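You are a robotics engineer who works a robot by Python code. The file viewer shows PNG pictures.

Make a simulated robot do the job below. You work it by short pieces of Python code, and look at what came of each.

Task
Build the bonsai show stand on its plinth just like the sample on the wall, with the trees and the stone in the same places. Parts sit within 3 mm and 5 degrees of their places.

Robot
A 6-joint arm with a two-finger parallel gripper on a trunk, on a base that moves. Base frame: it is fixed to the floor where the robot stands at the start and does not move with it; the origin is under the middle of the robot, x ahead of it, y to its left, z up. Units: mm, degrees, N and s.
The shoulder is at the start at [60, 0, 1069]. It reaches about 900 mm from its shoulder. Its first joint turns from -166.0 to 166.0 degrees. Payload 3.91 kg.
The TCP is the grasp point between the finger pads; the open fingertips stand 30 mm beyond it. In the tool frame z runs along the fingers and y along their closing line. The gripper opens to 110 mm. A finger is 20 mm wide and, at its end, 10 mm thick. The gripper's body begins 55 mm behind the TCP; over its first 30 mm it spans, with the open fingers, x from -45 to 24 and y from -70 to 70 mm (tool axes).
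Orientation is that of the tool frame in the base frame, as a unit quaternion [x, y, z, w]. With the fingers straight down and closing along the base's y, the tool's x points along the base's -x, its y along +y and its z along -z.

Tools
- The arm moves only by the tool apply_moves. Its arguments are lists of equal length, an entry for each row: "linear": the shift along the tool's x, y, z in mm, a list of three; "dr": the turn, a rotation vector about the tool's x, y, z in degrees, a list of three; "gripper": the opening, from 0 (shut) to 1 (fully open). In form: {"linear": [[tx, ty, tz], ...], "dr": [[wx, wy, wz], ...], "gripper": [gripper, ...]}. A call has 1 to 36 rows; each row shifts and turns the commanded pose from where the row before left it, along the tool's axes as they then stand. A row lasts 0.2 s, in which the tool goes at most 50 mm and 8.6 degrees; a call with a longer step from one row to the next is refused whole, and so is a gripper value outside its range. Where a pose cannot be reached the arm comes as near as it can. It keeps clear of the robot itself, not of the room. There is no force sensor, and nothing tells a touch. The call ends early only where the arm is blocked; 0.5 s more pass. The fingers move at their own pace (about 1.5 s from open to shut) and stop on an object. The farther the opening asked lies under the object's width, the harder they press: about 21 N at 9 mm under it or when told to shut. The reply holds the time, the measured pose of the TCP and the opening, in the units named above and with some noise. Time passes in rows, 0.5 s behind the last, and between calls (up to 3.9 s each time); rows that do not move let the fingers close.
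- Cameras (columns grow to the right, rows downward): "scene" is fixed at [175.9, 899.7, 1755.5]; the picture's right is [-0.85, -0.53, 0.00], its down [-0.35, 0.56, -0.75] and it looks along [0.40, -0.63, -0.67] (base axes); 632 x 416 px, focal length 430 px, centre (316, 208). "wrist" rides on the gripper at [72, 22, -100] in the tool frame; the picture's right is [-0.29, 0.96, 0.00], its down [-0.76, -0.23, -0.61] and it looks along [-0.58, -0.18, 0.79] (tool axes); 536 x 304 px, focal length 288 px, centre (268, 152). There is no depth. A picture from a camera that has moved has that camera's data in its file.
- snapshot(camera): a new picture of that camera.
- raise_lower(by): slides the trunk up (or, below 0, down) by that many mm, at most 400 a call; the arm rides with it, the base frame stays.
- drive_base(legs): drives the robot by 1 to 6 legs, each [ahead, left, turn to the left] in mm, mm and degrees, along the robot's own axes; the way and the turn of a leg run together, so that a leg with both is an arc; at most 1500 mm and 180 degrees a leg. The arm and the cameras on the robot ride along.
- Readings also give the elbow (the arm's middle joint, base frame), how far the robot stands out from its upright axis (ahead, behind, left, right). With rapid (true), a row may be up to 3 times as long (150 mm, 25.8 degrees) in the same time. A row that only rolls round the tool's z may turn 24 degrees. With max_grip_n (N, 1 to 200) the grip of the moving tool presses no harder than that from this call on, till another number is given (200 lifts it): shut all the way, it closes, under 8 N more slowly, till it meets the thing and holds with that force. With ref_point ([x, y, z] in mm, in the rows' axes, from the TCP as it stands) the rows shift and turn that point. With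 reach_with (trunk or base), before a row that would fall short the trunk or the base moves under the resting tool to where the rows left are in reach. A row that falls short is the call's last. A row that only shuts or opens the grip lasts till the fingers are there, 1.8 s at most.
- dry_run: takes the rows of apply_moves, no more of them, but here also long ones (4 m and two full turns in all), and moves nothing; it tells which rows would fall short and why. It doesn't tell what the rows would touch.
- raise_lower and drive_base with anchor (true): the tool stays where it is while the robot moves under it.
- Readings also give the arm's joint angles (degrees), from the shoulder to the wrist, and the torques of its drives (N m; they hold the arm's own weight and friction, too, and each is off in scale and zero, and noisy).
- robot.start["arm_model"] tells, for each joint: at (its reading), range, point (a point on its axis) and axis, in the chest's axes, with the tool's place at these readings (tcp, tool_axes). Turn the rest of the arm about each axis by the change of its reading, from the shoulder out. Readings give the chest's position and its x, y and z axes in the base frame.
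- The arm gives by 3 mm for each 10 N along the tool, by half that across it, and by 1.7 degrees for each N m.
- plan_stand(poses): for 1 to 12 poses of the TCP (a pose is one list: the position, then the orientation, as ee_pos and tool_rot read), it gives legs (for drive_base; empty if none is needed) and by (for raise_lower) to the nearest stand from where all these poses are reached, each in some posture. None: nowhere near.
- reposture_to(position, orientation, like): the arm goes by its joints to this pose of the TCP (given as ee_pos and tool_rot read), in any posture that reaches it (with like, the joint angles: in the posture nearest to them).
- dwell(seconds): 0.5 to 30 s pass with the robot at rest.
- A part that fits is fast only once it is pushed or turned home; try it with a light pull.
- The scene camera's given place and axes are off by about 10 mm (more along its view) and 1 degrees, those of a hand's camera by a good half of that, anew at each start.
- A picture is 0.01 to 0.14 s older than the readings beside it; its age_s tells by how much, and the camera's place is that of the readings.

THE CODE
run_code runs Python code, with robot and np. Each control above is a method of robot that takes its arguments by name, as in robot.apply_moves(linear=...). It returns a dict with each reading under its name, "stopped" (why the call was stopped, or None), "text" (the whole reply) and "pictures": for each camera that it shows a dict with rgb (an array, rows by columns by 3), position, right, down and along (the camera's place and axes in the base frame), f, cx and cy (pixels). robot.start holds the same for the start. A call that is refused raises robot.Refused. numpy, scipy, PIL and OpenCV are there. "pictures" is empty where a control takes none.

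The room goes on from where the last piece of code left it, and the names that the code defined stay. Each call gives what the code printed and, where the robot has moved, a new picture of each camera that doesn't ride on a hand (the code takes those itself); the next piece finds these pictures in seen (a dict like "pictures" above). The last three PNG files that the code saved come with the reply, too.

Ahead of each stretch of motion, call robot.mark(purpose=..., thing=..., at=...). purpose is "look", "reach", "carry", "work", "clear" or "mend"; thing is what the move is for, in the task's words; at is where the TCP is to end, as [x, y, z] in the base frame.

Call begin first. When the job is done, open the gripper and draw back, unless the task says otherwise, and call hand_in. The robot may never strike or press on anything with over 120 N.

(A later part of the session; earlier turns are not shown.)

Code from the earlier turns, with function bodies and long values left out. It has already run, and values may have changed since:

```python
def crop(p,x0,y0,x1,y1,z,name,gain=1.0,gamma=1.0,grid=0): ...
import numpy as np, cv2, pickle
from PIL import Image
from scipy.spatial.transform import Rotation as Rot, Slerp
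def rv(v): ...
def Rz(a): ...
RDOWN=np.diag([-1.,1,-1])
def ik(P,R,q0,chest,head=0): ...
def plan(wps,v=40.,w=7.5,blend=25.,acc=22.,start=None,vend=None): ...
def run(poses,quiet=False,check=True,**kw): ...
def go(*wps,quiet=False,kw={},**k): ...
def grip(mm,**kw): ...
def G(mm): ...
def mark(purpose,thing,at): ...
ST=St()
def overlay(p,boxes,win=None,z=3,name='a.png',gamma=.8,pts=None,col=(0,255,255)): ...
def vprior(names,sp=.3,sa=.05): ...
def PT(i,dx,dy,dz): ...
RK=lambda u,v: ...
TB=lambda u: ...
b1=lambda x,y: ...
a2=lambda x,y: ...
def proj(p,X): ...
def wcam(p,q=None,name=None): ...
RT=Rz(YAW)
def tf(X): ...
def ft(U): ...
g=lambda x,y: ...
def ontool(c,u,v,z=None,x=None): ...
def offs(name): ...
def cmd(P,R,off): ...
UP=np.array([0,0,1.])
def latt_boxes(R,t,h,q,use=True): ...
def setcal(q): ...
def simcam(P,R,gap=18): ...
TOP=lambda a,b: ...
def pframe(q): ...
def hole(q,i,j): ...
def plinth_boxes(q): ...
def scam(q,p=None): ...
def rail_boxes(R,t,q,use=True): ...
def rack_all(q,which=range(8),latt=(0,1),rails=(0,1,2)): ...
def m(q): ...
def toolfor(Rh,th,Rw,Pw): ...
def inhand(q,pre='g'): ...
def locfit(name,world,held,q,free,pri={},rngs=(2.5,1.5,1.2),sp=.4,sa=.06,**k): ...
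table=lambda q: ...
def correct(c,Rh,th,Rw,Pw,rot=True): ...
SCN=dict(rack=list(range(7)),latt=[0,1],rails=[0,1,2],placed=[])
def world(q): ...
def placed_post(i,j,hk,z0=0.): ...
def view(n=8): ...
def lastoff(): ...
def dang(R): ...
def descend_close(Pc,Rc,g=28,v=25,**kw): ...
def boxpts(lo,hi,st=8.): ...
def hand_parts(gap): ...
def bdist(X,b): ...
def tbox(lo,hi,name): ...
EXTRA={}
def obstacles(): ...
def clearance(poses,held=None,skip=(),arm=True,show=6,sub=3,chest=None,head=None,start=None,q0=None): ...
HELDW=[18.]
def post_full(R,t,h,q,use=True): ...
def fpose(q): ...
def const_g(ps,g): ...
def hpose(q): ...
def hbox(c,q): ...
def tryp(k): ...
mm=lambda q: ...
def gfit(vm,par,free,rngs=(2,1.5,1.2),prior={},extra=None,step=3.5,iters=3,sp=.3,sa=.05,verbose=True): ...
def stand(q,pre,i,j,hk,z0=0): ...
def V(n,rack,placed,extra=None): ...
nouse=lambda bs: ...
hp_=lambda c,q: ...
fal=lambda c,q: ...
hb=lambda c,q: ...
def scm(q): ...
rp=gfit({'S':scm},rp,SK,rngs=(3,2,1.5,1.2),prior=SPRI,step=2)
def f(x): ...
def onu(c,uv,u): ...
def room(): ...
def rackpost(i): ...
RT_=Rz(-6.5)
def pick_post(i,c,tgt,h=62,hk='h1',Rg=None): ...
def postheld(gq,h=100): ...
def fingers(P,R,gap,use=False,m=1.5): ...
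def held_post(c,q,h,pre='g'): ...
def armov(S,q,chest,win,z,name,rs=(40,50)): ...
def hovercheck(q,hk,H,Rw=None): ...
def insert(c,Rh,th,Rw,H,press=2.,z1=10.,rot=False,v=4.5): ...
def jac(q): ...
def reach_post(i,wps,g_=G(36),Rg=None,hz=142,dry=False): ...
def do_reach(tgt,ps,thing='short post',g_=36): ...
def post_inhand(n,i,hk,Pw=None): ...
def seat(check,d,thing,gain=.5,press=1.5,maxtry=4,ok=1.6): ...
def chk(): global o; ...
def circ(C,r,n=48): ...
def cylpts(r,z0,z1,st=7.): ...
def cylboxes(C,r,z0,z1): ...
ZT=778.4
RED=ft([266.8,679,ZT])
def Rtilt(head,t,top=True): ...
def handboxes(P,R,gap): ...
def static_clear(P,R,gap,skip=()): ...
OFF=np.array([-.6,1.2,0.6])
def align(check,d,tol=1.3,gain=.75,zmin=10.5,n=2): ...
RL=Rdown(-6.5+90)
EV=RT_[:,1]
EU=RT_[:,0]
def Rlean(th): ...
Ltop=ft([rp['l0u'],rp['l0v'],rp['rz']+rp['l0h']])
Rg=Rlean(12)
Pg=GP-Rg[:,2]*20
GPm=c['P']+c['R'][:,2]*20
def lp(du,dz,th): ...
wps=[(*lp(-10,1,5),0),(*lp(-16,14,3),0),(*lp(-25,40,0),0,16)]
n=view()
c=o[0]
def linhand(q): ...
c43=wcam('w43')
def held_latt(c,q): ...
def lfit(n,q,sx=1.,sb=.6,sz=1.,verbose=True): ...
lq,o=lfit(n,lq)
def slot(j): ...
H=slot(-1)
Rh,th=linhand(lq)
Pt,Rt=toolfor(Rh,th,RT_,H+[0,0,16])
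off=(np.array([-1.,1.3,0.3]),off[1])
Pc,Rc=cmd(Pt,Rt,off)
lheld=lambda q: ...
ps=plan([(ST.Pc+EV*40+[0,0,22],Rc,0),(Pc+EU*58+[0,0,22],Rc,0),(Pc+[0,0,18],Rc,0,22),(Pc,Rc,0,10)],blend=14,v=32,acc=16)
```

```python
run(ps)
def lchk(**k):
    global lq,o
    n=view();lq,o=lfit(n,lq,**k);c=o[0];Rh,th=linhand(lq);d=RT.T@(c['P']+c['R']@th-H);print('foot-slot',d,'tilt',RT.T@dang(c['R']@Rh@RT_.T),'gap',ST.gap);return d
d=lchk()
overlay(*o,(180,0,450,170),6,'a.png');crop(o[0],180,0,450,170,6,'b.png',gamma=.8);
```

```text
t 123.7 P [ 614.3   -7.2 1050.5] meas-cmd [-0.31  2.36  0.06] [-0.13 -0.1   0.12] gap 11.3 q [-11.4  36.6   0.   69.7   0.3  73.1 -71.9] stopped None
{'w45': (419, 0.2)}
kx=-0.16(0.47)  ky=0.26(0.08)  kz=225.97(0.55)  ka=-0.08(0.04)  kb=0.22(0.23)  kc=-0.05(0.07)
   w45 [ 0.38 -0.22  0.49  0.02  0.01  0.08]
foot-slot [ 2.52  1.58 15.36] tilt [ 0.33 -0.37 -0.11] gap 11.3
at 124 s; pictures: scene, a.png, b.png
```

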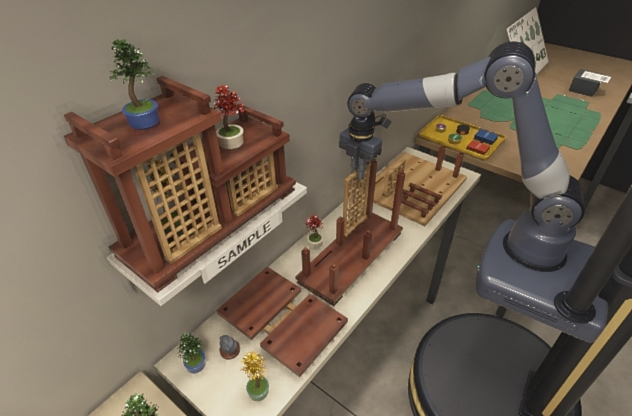

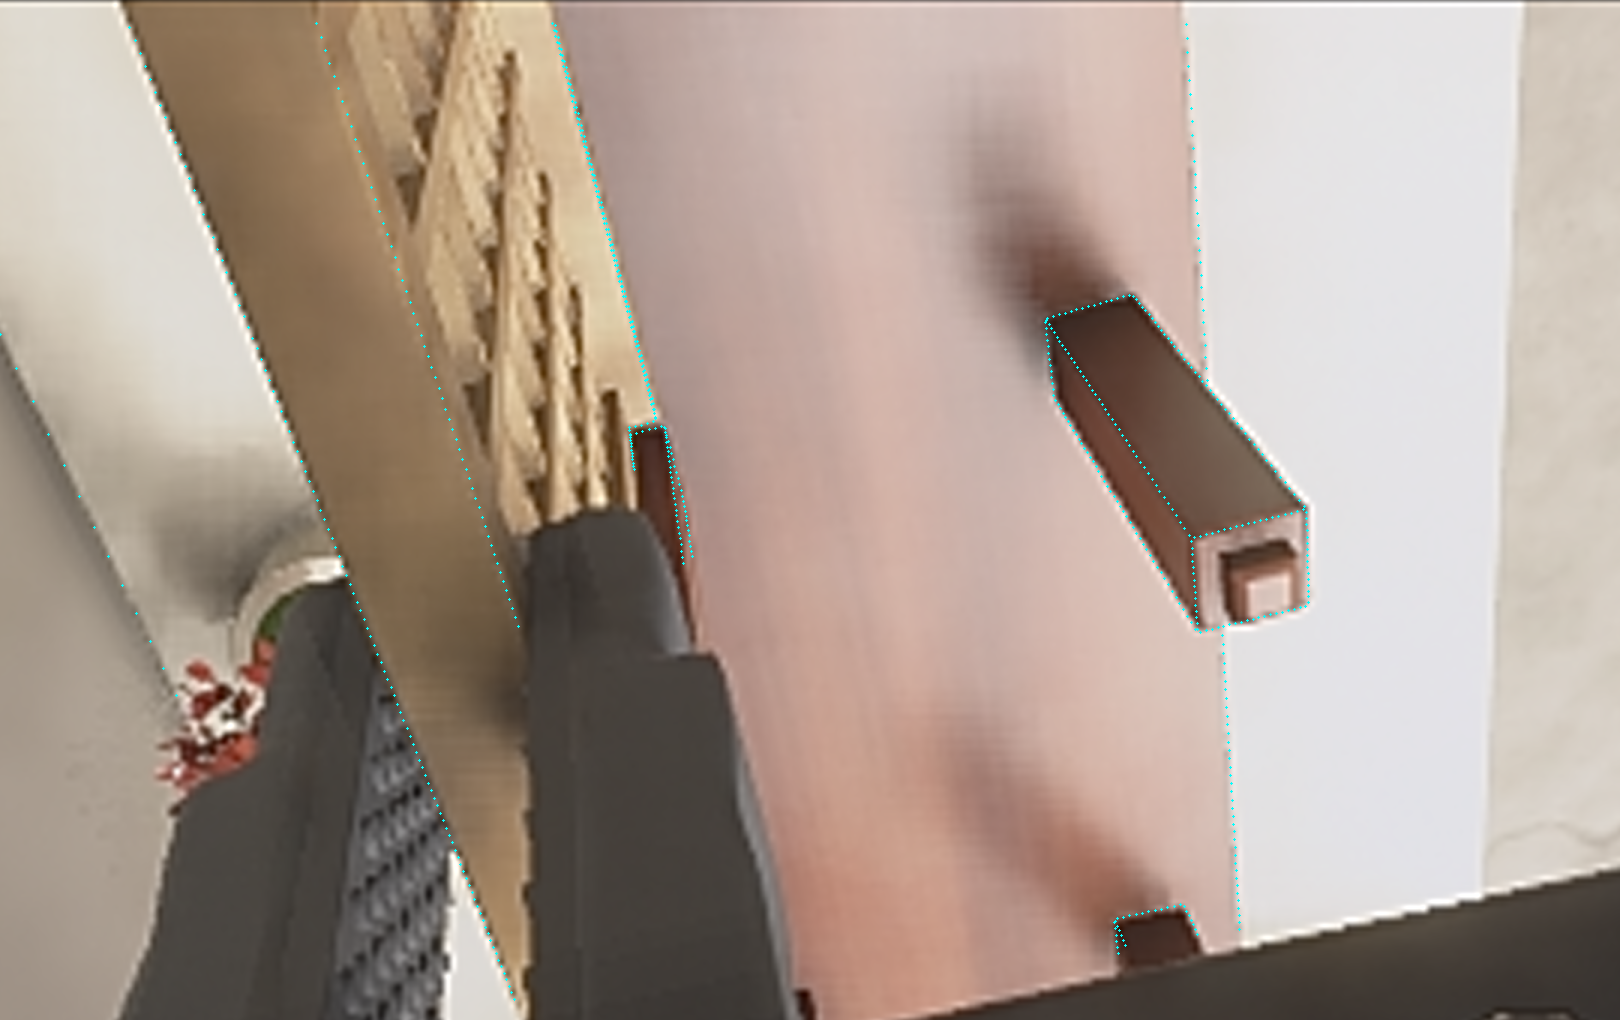

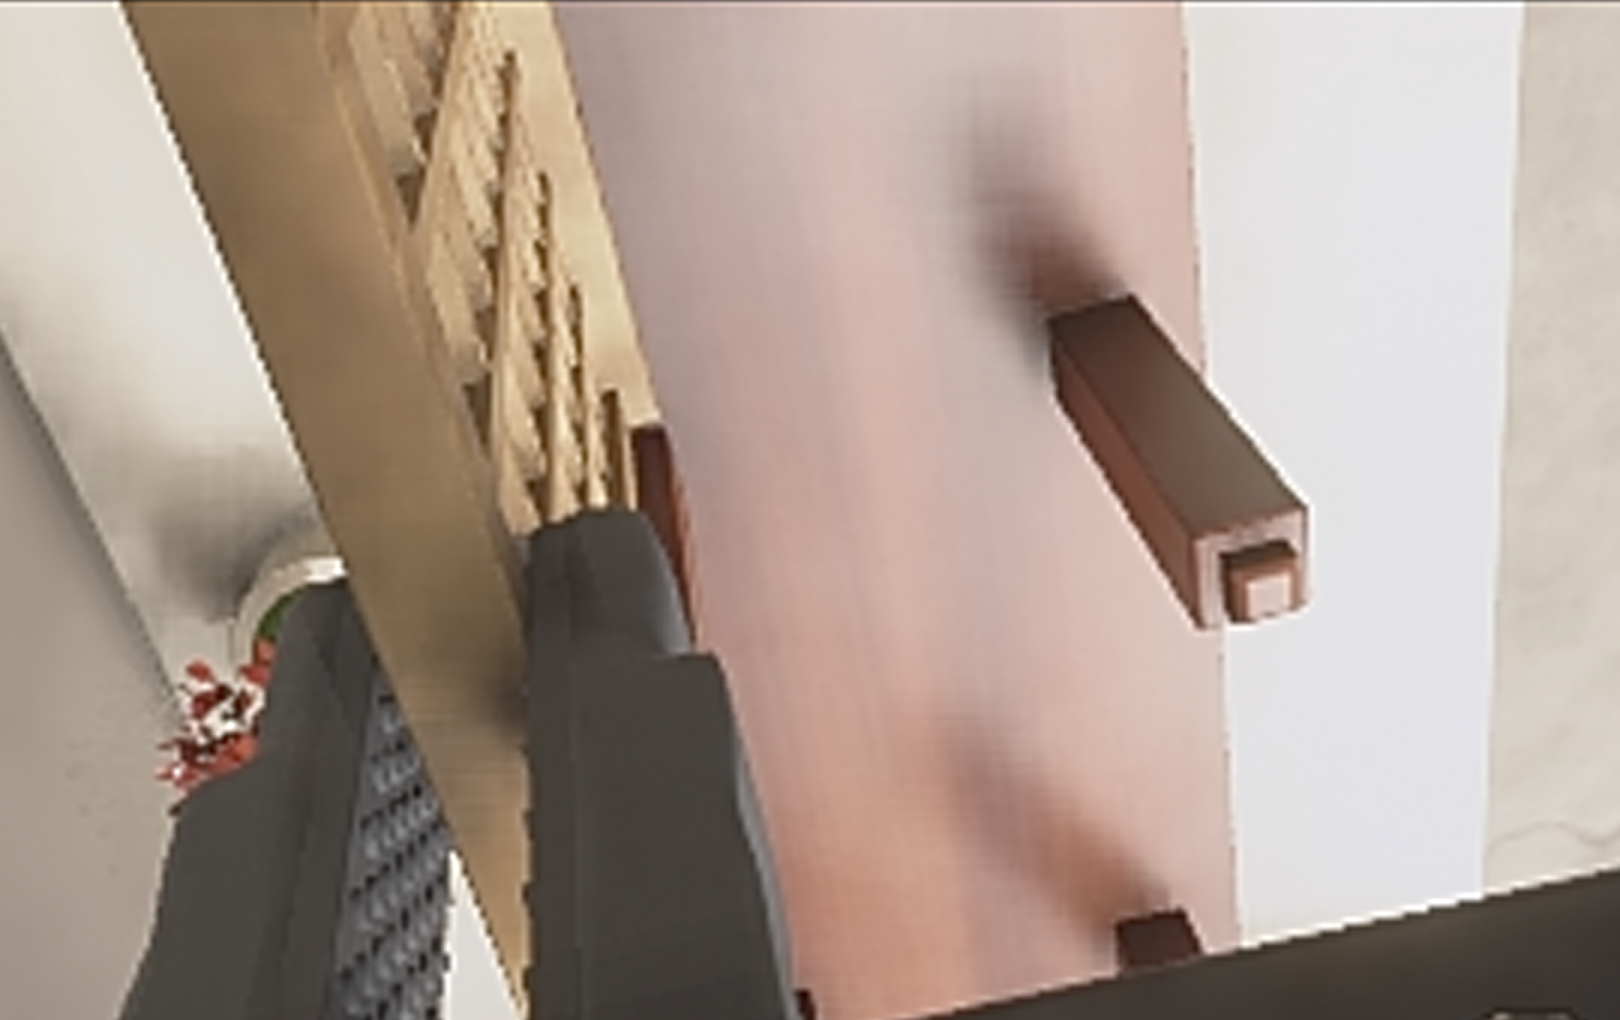

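```python
def lchk2():
    d=lchk(sz=.5,verbose=False);return d
d=align(lchk2,d+[0,.4,-1],zmin=11.)
print(d)
```

```text
foot-slot [ 1.74 -0.4  11.93] tilt [ 0.36 -0.3  -0.13] gap 11.3
foot-slot [ 0.53  0.01 10.06] tilt [ 0.47 -0.36 -0.09] gap 11.3
[ 0.53  0.01 10.06]
at 125 s; pictures: scene
```

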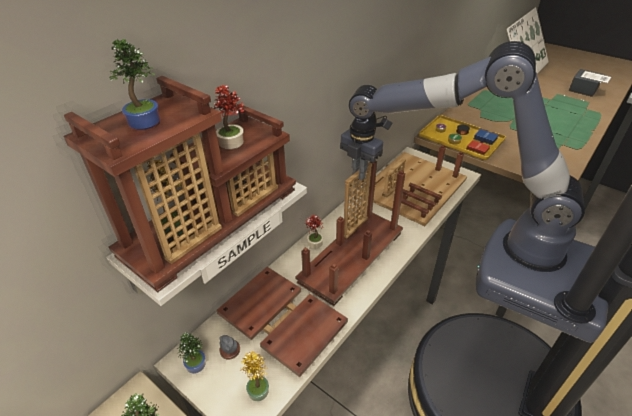

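```python
mark('work','big lattice',ST.P-[0,0,10])
z0=ST.P[2]-ST.Pc[2];print(ST.last['joint torques'])
P=ST.Pc+RT@[-.5,-.1,0]
go((P-[0,0,6],None,0),v=3);print(ST.last['joint torques'],'load',ST.P[2]-ST.Pc[2]-z0)
d=lchk2()
if d[2]<5.5:
    go((ST.Pc-[0,0,d[2]+1.2],None,0),v=3);print(ST.last['joint torques'],'load',ST.P[2]-ST.Pc[2]-z0);d=lchk2()
overlay(*o,(180,0,450,170),6,'a.png');
```

```text
[0.14, -16.18, -0.27, -6.66, 0.04, 0.24, 0.02]
t 125.8 P [ 610.6   -8.8 1040.8] meas-cmd [-0.19  1.62  0.65] [-0.13 -0.09 -0.04] gap 11.3 q [-11.3  36.7   0.   71.5   0.4  71.2 -72. ] stopped None
[-1.03, -15.39, 0.0, -5.9, -0.09, 0.06, -0.05] load 0.2999999999999545
foot-slot [0.53 0.21 4.53] tilt [ 0.5  -0.59 -0.15] gap 11.3
t 126.5 P [ 610.1   -9.8 1037.2] meas-cmd [-0.69  0.62  2.78] [-0.06 -0.18  0.04] gap 11.3 q [-11.3  36.7   0.   71.9   0.3  70.5 -71.9] stopped None
[-0.08, -13.09, -0.11, -4.86, -0.02, 0.3, -0.01] load 2.433178176300544
foot-slot [ 0.48 -0.1   1.22] tilt [ 0.4  -0.73 -0.17] gap 11.3
at 127 s; pictures: scene, a.png
```

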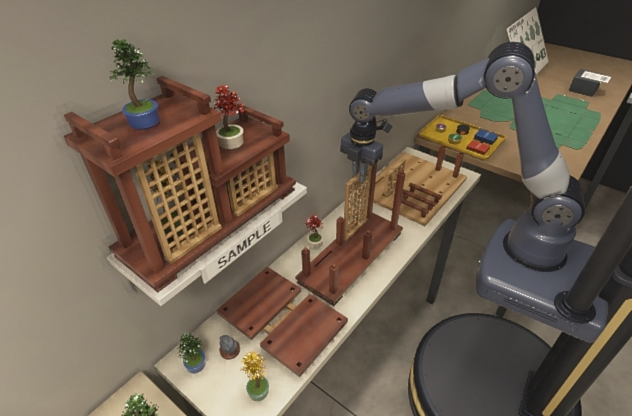

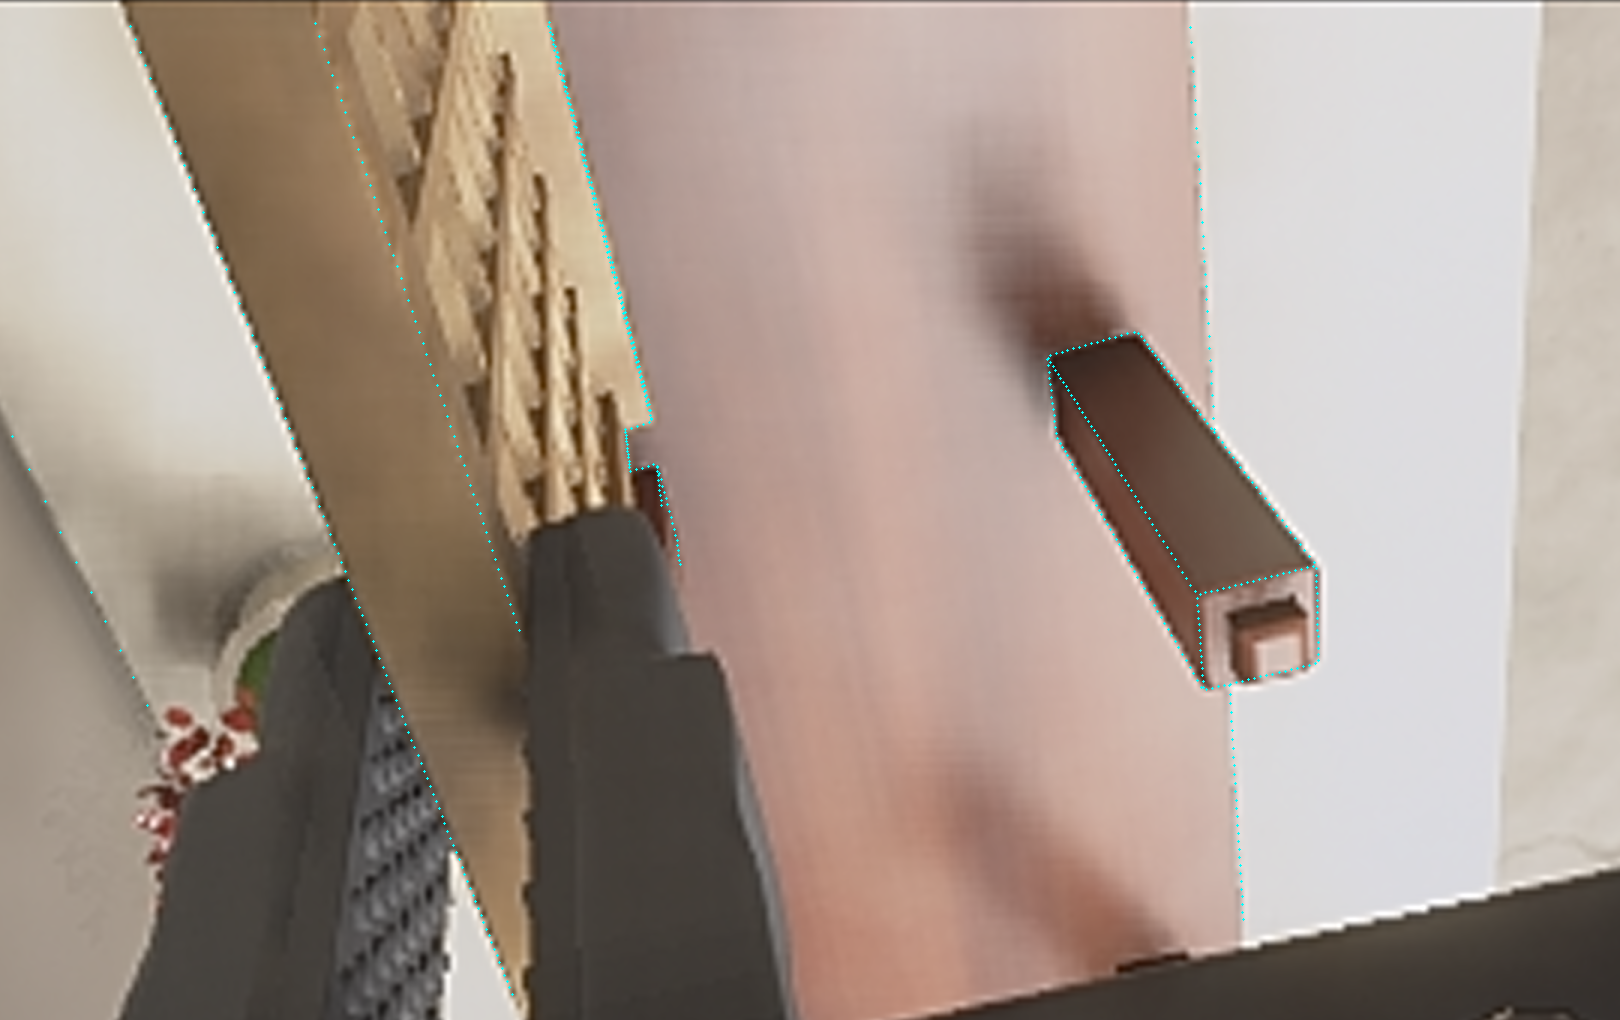

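```python
rp.update(lt=5.5)
SCN['placed'].append(lambda q:latt_boxes(Rz(q['pyaw']),slot(-1),q['l0h'],q))
Rg=Rtilt(-45.5,43);GPt=RED+[0,0,23];Pg=GPt-Rg[:,2]*17
side=np.cross(UP,Rg[:,2]);side/=np.linalg.norm(side);Pg=Pg+side*2.;print(RT.T@side)
print([(round(a),b,c) for a,b,c in static_clear(Pg,Rg,63)[:8]])
Ph=Pg-Rg[:,2]*28+[0,0,28]
P=ST.Pc.copy();Rm=Slerp([0,1],Rot.from_matrix(np.array([ST.Rc,Rg])))
ps=const_g(plan([(P+[0,0,32],None,None,25),(ft([205,665,1060]),Rm([.3]).as_matrix()[0],None),(ft([222,700,965]),Rm([.8]).as_matrix()[0],None),(Ph+[0,0,50],Rg,None,28),(Ph,Rg,None,16)],blend=22,w=6),G(63))
clearance(ps,start=(ST.Pc,ST.Rc,G(63)),show=8);q1=clearance.q
ps2=const_g(plan([(Pg,Rg,None)],start=(Ph,Rg,G(63)),v=10),G(63))
clearance(ps2,start=(Ph,Rg,G(63)),show=8,q0=q1);print(clearance.q)
```

```text
[0.71 0.7  0.  ]
[(4, 'finger', 'redpot'), (6, 'finger', 'part@143,653,802'), (6, 'finger', 'table'), (7, 'body', 'redcrown'), (8, 'body', 'part@191,653,858'), (10, 'finger', 'wall'), (10, 'wrist', 'part@192,813,858'), (11, 'wrist', 'part@192,813,910')]
  clr 5 row 13/17 ('finger', 'redcrown')
  clr 8 row 10/17 ('wrist', 'wallshelf')
  clr 8 row 16/17 ('body', 'part@192,813,858')
  clr 9 row 11/17 ('finger', 'part@191,653,858')
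  clr 10 row 5/17 ('finger', 'part@191,573,920')
  clr 12 row 16/17 ('body', 'part@192,813,910')
  clr 13 row 11/17 ('finger', 'part@191,653,910')
  clr 15 row 10/17 ('forearm', 'wallshelf')
  q min [-35.  36.  56. -50.  63. -72.   0.] max [-11.  69.  71.   0.  79. -66.   0.] maxstep [4. 3. 4. 5. 3. 1.]
  clr 4 row 5/6 ('finger', 'redpot')
  clr 5 row 0/6 ('finger', 'redcrown')
  clr 6 row 5/6 ('finger', 'part@143,653,802')
  clr 6 row 5/6 ('finger', 'table')
  clr 7 row 5/6 ('body', 'redcrown')
  clr 8 row 4/6 ('body', 'part@191,653,858')
  clr 9 row 0/6 ('body', 'part@192,813,858')
  clr 10 row 5/6 ('finger', 'wall')
  q min [-34.  70.  54. -52.  60. -66.   0.] max [-33.  75.  56. -50.  63. -65.   0.] maxstep [0. 1. 0. 0. 1. 0.]
[-32.89  74.56   0.    53.75 -51.67  59.97 -64.53]
at 127 s; pictures: none, as the robot has not moved
```

```python
Ph=Pg-Rg[:,2]*22+[0,0,34]
for f2,w2_,f3,w3_ in[(.25,(205,670,1055),.5,(222,708,965)),(.2,(205,675,1055),.45,(218,712,955)),(.25,(210,675,1055),.6,(224,706,945))]:
    ps=const_g(plan([(P+[0,0,32],None,None,25),(ft(w2_),Rm([f2]).as_matrix()[0],None),(ft(w3_),Rm([f3]).as_matrix()[0],None),(Ph+[0,0,30]+Rg[:,2]*2,Rg,None,28),(Ph,Rg,None,16)],blend=22,w=6),G(66))
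    print(f2,f3);clearance(ps,start=(ST.Pc,ST.Rc,G(66)),show=7)
```

```text
0.25 0.5
  clr 2 row 12/17 ('finger', 'redcrown')
  clr 8 row 11/17 ('finger', 'part@191,653,858')
  clr 11 row 16/17 ('body', 'part@192,813,858')
  clr 12 row 9/17 ('finger', 'part@191,653,910')
  clr 13 row 4/17 ('finger', 'part@191,573,920')
  clr 15 row 16/17 ('body', 'part@192,813,910')
  clr 15 row 9/17 ('wrist', 'wallshelf')
  q min [-34.  36.  54. -50.  63. -72.   0.] max [-11.  69.  71.   0.  78. -67.   0.] maxstep [5. 4. 5. 4. 3. 2.]
0.2 0.45
  clr 2 row 12/18 ('finger', 'redcrown')
  clr 7 row 10/18 ('finger', 'part@191,653,858')
  clr 11 row 11/18 ('finger', 'part@191,653,910')
  clr 11 row 17/18 ('body', 'part@192,813,858')
  clr 15 row 17/18 ('body', 'part@192,813,910')
  clr 16 row 3/18 ('finger', 'part@191,573,920')
  clr 17 row 9/18 ('wrist', 'wallshelf')
  q min [-34.  36.  54. -50.  63. -72.   0.] max [-11.  69.  71.   0.  78. -66.   0.] maxstep [5. 4. 5. 4. 3. 2.]
0.25 0.6
  clr 1 row 12/17 ('finger', 'redcrown')
  clr 5 row 9/17 ('finger', 'part@191,653,858')
  clr 9 row 9/17 ('finger', 'part@191,653,910')
  clr 10 row 4/17 ('finger', 'part@191,573,920')
  clr 11 row 16/17 ('body', 'part@192,813,858')
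  clr 15 row 16/17 ('body', 'part@192,813,910')
  clr 17 row 9/17 ('wrist', 'wallshelf')
  q min [-34.  36.  55. -50.  63. -72.   0.] max [-11.  69.  71.   0.  79. -67.   0.] maxstep [5. 4. 5. 5. 3. 2.]
at 127 s; pictures: none, as the robot has not moved
```

```python
ps=const_g(plan([(P+[0,0,32],None,None,25),(ft([212,672,1058]),Rm([.22]).as_matrix()[0],None),(ft([234,712,962]),Rm([.52]).as_matrix()[0],None),(Ph+[0,0,34]-Rg[:,2]*4,Rg,None,28),(Ph,Rg,None,16)],blend=22,w=6),G(66))
cl=clearance(ps,start=(ST.Pc,ST.Rc,G(66)),show=7)
assert cl>5
mark('clear','big lattice',P+[0,0,32]);grip(40,quiet=True)
mark('reach','red tree',Pg);run(ps)
n=view();q,o=locfit(n,world,None,rp,[]);c=o[0];print('tool-target',RT.T@(c['P']-Ph),dang(c['R']@Rg.T))
overlay(*o,None,3,'a.png',pts=np.vstack([circ(RED+[0,0,29],25),circ(RED+[0,0,29],20),circ(RED,22)]));
```

```text
clr 7 row 17/18 ('finger', 'redcrown')
  clr 9 row 4/18 ('finger', 'part@191,573,920')
  clr 11 row 9/18 ('wrist', 'wallshelf')
  clr 11 row 17/18 ('body', 'part@192,813,858')
  clr 13 row 12/18 ('finger', 'part@191,653,858')
  clr 15 row 17/18 ('body', 'part@192,813,910')
  clr 17 row 9/18 ('forearm', 'wallshelf')
  q min [-35.  36.  51. -50.  63. -72.   0.] max [-11.  69.  71.   0.  80. -67.   0.] maxstep [5. 4. 6. 4. 3. 2.]
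t 131.7 P [684.2 113.5 865. ] meas-cmd [-1.19  1.4   1.08] [0.16 0.01 0.17] gap 65.9 q [-34.5  68.3   0.   56.2 -49.5  63.2 -66.9] stopped None
n [308] med [0.21]
w50x=0.32(0.06)  w50y=0.25(0.07)  w50z=0.27(0.10)  w50a=-0.02(0.04)  w50b=-0.10(0.03)  w50c=0.05(0.04)
tool-target [-0.32  1.49  0.81] [ 0.2  -0.02  0.08]
at 132 s; pictures: scene, a.png
```

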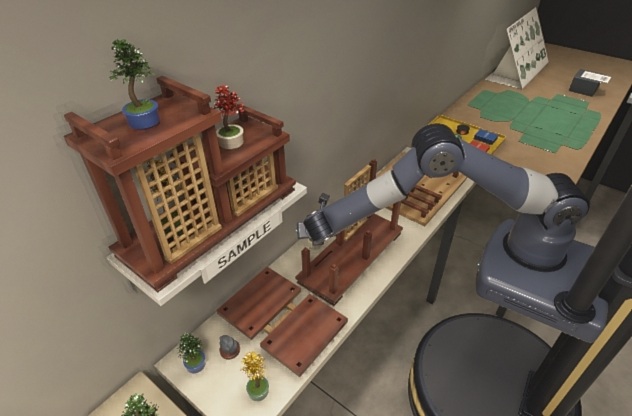

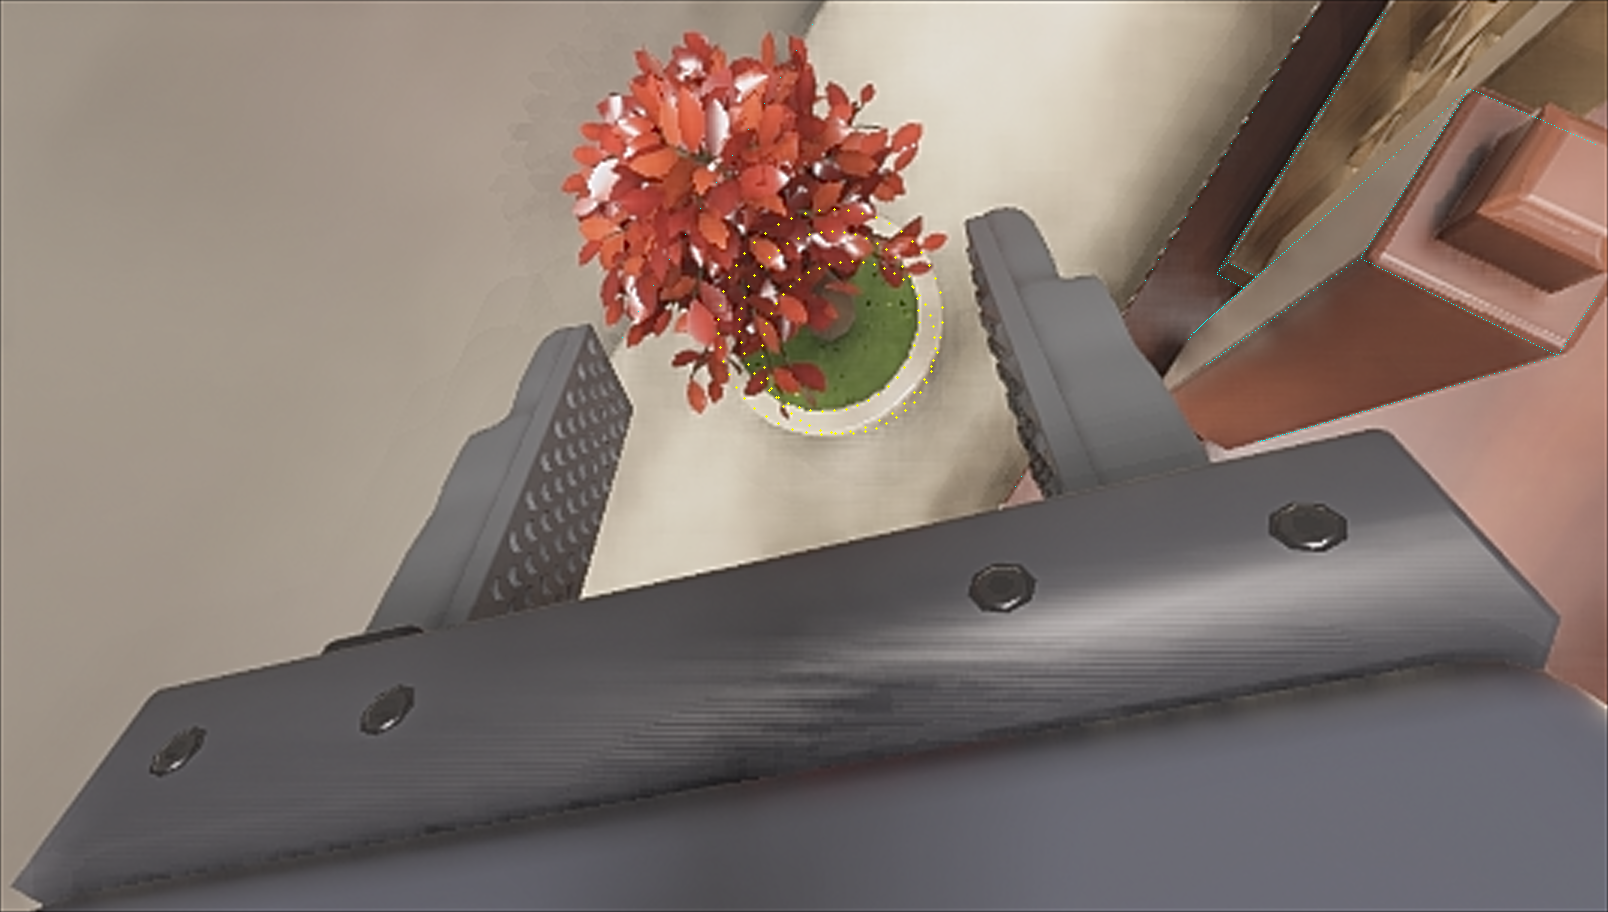

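```python
Pc=ST.Pc+(Pg+[0,0,.7]-c['P'])+RT@[0,.5,0]
run(const_g(plan([(Pc,None,None)],v=14),ST.g))
n=view();q,o=locfit(n,world,None,rp,[],verbose=False);c=o[0];print('tool-target',RT.T@(c['P']-Pg))
a=overlay(*o,None,2,None,pts=np.vstack([circ(RED+[0,0,29],25)]))
grip(0)
n=view();q,o=locfit(n,world,None,rp,[],verbose=False);c=o[0];print(n,'tool-target',RT.T@(c['P']-Pg))
b=overlay(*o,None,2,None,pts=np.vstack([circ(RED+[0,0,29],25)]));Image.fromarray(np.vstack([a,b])).save('a.png')
```

```text
t 133.0 P [694.4  99.1 814.5] meas-cmd [-0.44 -0.15  0.78] [ 0.2  -0.01  0.08] gap 65.9 q [-32.9  74.2   0.   54.  -51.5  59.9 -64.6] stopped None
tool-target [ 0.22  0.27 -0.15]
t 134.1 P [693.8 101.4 814.4] meas-cmd [-1.04  2.15  0.68] [0.01 0.19 0.08] gap 50.6 q [-32.9  74.4   0.   53.7 -51.4  60.2 -64.8] stopped None
w52 tool-target [0.16 1.34 0.43]
at 134 s; pictures: scene, a.png
```

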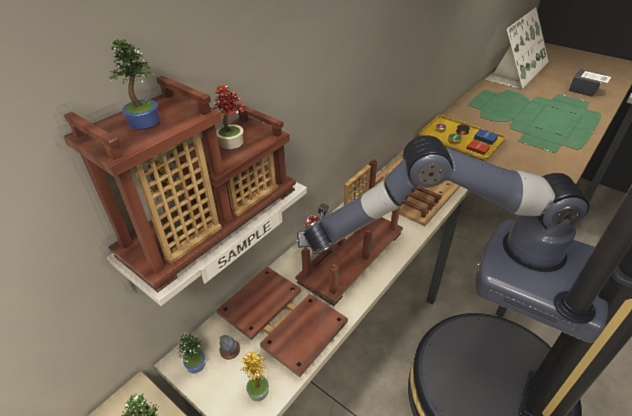

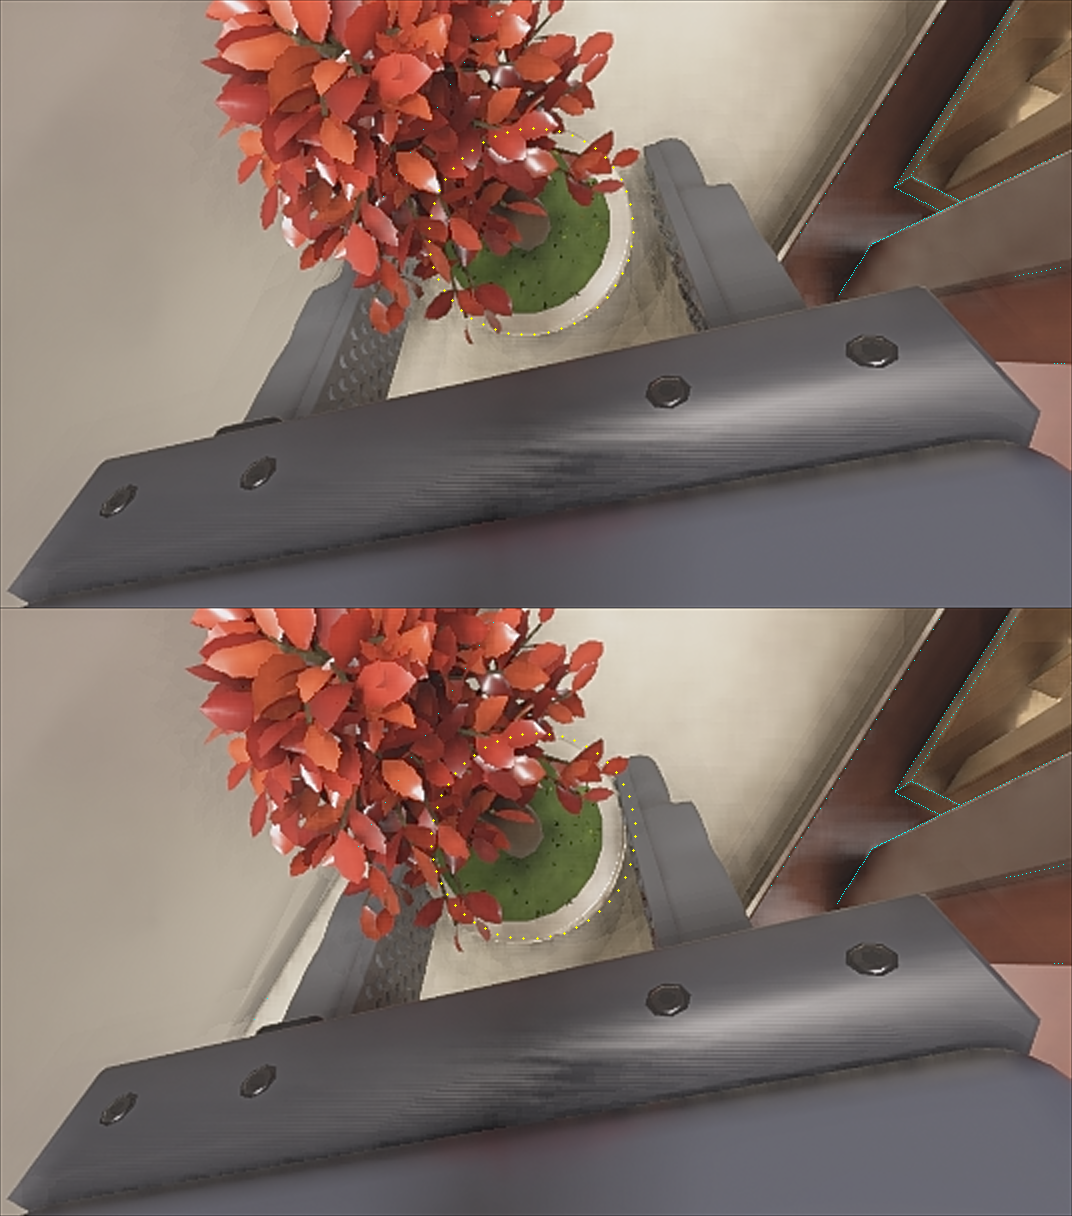

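```python
EXTRA.pop('redpot');EXTRA.pop('redcrown')
c=wcam('w52');off=(c['P']-ST.Pc,c['R']@ST.Rc.T)
REDg=RED+side*3.3;tth=c['R'].T@(REDg-c['P']);tRh=c['R'].T;print(tth)
def treepts(Rh,th,rp_=25.5,hp=29,rc=26,z0=66,z1=119): return np.vstack([cylpts(rp_,0,hp),cylpts(rc,z0,z1)])@Rh.T+th
held=treepts(tRh,tth);HELDW[0]=50.6
def tp(U,dyaw): return cmd(*toolfor(tRh,tth,Rz(dyaw),ft(U)),off)
ZP=rp['pz']
wps=[(*tp([269.5,682,ZT+12],0),0,10),(*tp([268,688,ZT+65],0),0,22),(*tp([215,728,ZT+125],22),0),(*tp([135,715,935],40),0),(*tp([125,590,935],44),0),(*tp([127,573,870],45),0,26),(*tp([127,573,ZP+10],45),0,16)]
ps=plan(wps,v=30,w=5,blend=25,acc=16)
clearance(ps,held,show=12);print(clearance.q)
```

```text
[-15.3   -0.3   34.74]
  clr 1 row 0/23 ('held', 'table')
  clr 8 row 0/23 ('body', 'part@191,653,858')
  clr 9 row 0/23 ('finger', 'table')
  clr 9 row 22/23 ('held', 'part@143,653,802')
  clr 11 row 0/23 ('finger', 'part@143,653,802')
  clr 12 row 0/23 ('wrist', 'part@192,813,858')
  clr 13 row 0/23 ('wrist', 'part@192,813,910')
  clr 14 row 0/23 ('finger', 'wall')
  clr 15 row 2/23 ('body', 'part@191,653,910')
  clr 15 row 20/23 ('body', 'part@95,493,917')
  clr 18 row 3/23 ('body', 'part@192,813,858')
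  clr 19 row 6/23 ('finger', 'part@191,653,858')
  q min [ -41.   28.   55. -137.   23.  -75.    0.] max [-24.  73. 118. -50.  63. -15.   0.] maxstep [ 4.  4.  6. 13.  4. 12.]
[ -23.76   47.64    0.    117.08 -136.68   30.73  -15.49]
at 134 s; pictures: none, as the robot has not moved
```

```python
mark('carry','red tree',tp([127,573,ZP],45)[0]);run(ps)
n=view();q,o=locfit(n,world,None,rp,[]);c=o[0];base_=c['P']+c['R']@tth;print('pot',tf(base_),dang(c['R']@tRh@Rz(-45)))
Rp=c['R']@tRh
overlay(*o,None,3,'a.png',pts=circ([0,0,29],25)@Rp.T+base_);
```

```text
t 139.1 P [536.6  -0.7 855.2] meas-cmd [-0.37  0.21  0.79] [-0.25  0.14  0.08] gap 50.6 q [ -24.1   47.4    0.   116.7 -135.1   30.4  -16.9] stopped None
n [543] med [0.25]
w53x=0.91(0.03)  w53y=0.04(0.06)  w53z=0.15(0.05)  w53a=-0.02(0.03)  w53b=0.04(0.02)  w53c=-0.03(0.02)
pot [127.44 570.92 819.49] [-0.23  0.08 -0.07]
at 139 s; pictures: scene, a.png
```

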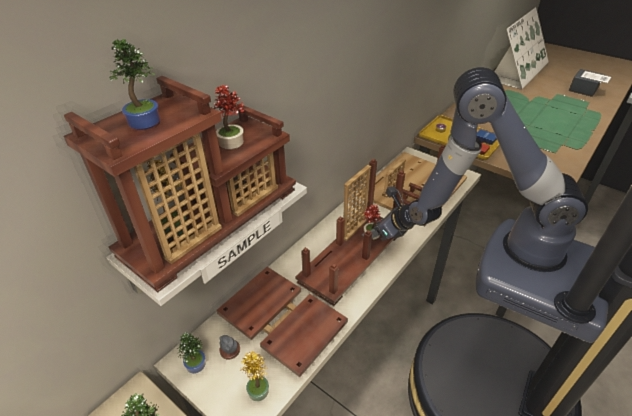

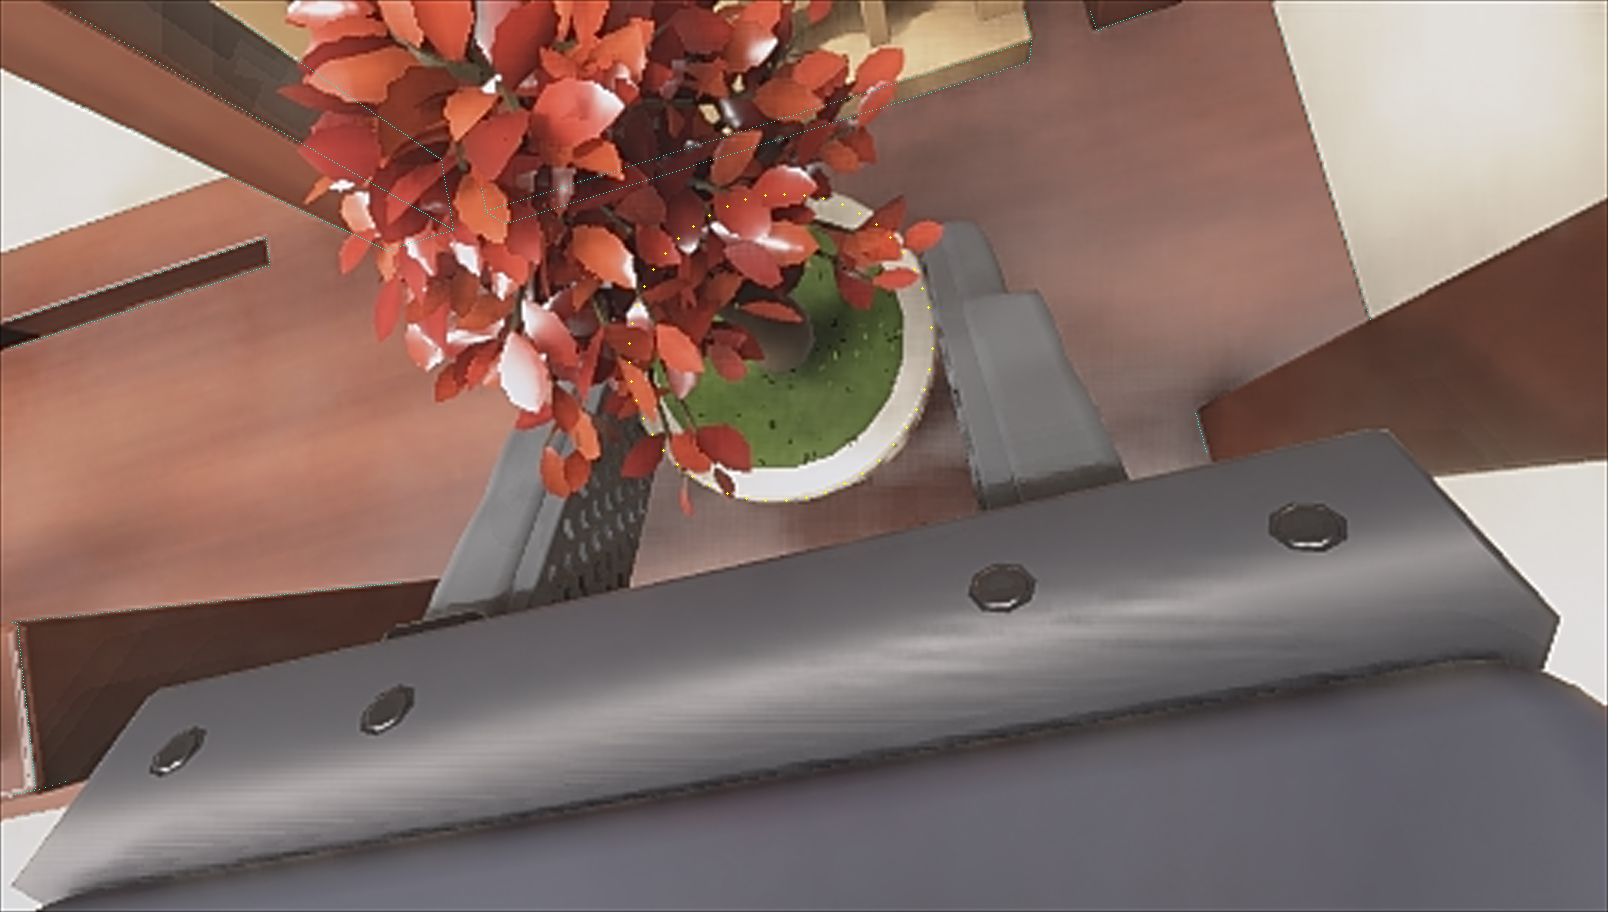

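```python
go((ST.Pc+RT@[0,1.5,0]-[0,0,11.2],None,0),v=5);print(ST.last['joint torques'])
mark('clear','red tree',ST.P-ST.R[:,2]*60+[0,0,30]);grip(68)
n=view();q,o=locfit(n,world,None,rp,[],verbose=False);c=o[0];RED2=c['P']+c['R']@tth;print(tf(RED2));RED2[2]=ZP
overlay(*o,None,2,'a.png',pts=circ(RED2+[0,0,29],25))
EXTRA['redpot']=cylboxes(RED2,25,ZP,ZP+29);EXTRA['redcrown']=cylboxes(RED2,26,ZP+66,ZP+119)
P=ST.Pc.copy();R=ST.Rc.copy()
Stop=ft([rp['l1u'],rp['l1v']+12,rp['rz']+rp['l1h']]);Pg=Stop-[0,0,10];Ph=Stop+[0,0,42]
Rm=Slerp([0,1],Rot.from_matrix(np.array([R,RL])))
ps=plan([(P-R[:,2]*55+[0,0,10],R,None,25),(ft([25,573,990]),Rm([.25]).as_matrix()[0],None),(ft([5,520,1050]),Rm([.55]).as_matrix()[0],None),(ft([50,380,1040]),Rm([.9]).as_matrix()[0],None),(Ph+[0,0,40]-OFF,RL,None),(Ph-OFF,RL,None,20)],blend=35,w=6.5)
ps=[(p,r,G(68) if i<6 else G(32)) for i,(p,r,g) in enumerate(ps)]
clearance(ps,show=8);print(clearance.q)
```

```text
t 140.0 P [536.8   1.9 843.1] meas-cmd [-0.34  1.32 -0.11] [-0.25  0.03  0.08] gap 50.6 q [ -24.4   49.6    0.   116.2 -136.7   31.7  -14.7] stopped None
[-0.49, -14.6, -0.19, -1.42, 0.03, 0.93, -0.04]
t 140.8 P [536.9   1.4 843. ] meas-cmd [-0.24  0.82 -0.21] [-0.27  0.14 -0.17] gap 67.8 q [ -24.4   49.6    0.   116.2 -136.7   31.6  -14.8] stopped None
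[126.81 572.03 808.25]
  clr 8 row 0/24 ('finger', 'redpot')
  clr 8 row 0/24 ('body', 'redcrown')
  clr 9 row 0/24 ('finger', 'part@143,653,802')
  clr 11 row 2/24 ('finger', 'redcrown')
  clr 15 row 23/24 ('finger', 'part@210,298,848')
  clr 17 row 0/24 ('body', 'part@95,493,917')
  clr 19 row 0/24 ('body', 'part@95,653,858')
  clr 20 row 0/24 ('finger', 'part@95,493,917')
  q min [ -34.    4.   74. -136.   26. -102.    0.] max [ 18.  48. 124.   0.  63. -15.   0.] maxstep [ 7.  6.  8. 22.  4. 15.]
[  18.46   46.55    0.     74.86    0.01   58.59 -101.87]
at 141 s; pictures: scene, a.png
```

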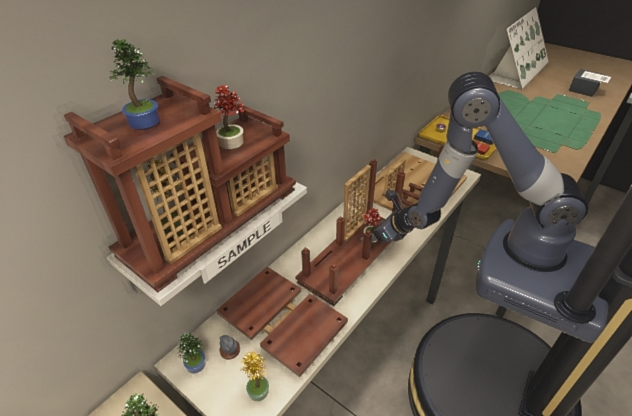

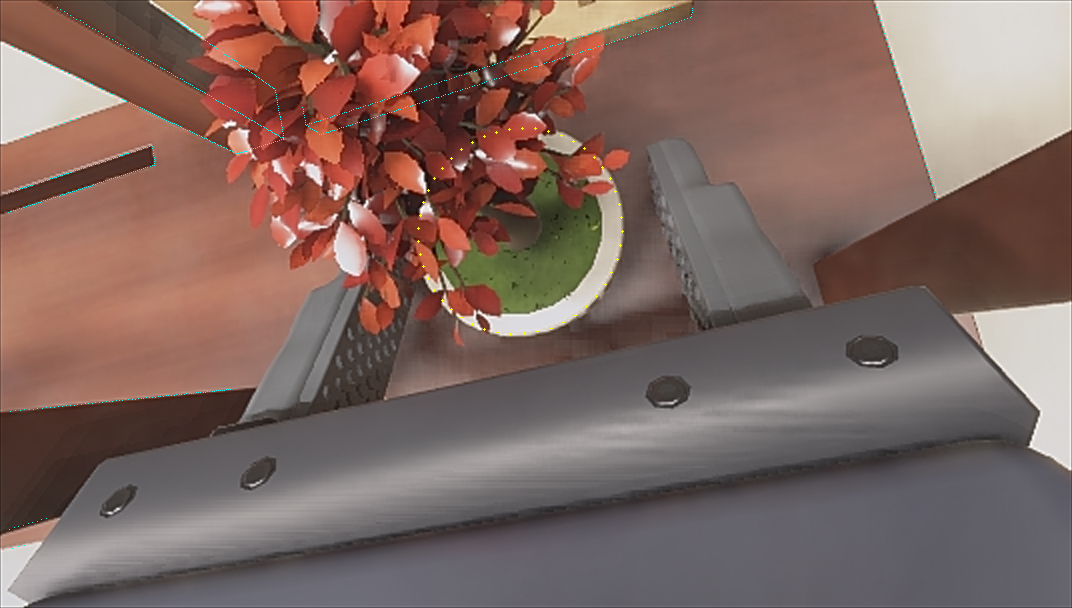

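```python
def retime(ps,maxdq=11.,start=None,q0=None,chest=None,head=None):
    st=start or (ST.Pc,ST.Rc,ST.g);q=ST.q.copy() if q0 is None else q0;al=[st]+list(ps);cost=[]
    chest=ST.chest if chest is None else chest;head=ST.head if head is None else head
    q,_=ik(st[0],st[1],q,chest,head)
    for P,R,g in ps:
        q2,e=ik(P,R,q,chest,head);cost.append(max(1.,np.abs(q2-q).max()/maxdq));q=q2
    cost=np.array(cost);cost=np.maximum(cost,np.convolve(np.r_[1,cost,1],[.3,.4,.3],'valid'))
    T=np.r_[0,np.cumsum(cost)];N=int(np.ceil(T[-1]-1e-6));sl=Slerp(T,Rot.from_matrix(np.array([a[1] for a in al])));PA=np.array([a[0] for a in al]);out=[]
    for k in range(1,N+1):
        t=min(T[-1]*k/N,T[-1]);out.append((np.array([np.interp(t,T,PA[:,j]) for j in range(3)]),sl([t]).as_matrix()[0],al[min(np.searchsorted(T,t-1e-9),len(ps))][2]))
    out[-1]=ps[-1];return out
ps=retime(ps);clearance(ps,show=3)
mark('reach','small lattice',Pg);run(ps)
n=view();q,o=locfit(n,world,None,rp,[]);c=o[0];print('tool-target',RT.T@(c['P']-Ph),dang(c['R']@RL.T))
overlay(*o,None,3,'a.png');
```

```text
clr 8 row 0/28 ('body', 'redcrown')
  clr 8 row 0/28 ('finger', 'redpot')
  clr 9 row 0/28 ('finger', 'part@143,653,802')
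  q min [ -34.    4.   74. -136.   26. -102.    0.] max [ 18.  48. 124.   0.  63. -15.   0.] maxstep [ 7.  6.  7. 11.  4.  8.]
t 146.9 P [ 603.8 -268.5  936.2] meas-cmd [-0.35  2.39  0.89] [0.   0.   0.18] gap 31.5 q [  18.2   46.2    0.    75.2    0.1   58.7 -101.7] stopped None
n [806] med [0.22]
w55x=0.12(0.05)  w55y=-1.58(0.11)  w55z=0.43(0.09)  w55a=-0.03(0.04)  w55b=0.20(0.02)  w55c=0.06(0.02)
tool-target [ 0.48 -0.15  1.06] [0.11 0.17 0.18]
at 147 s; pictures: scene, a.png
```

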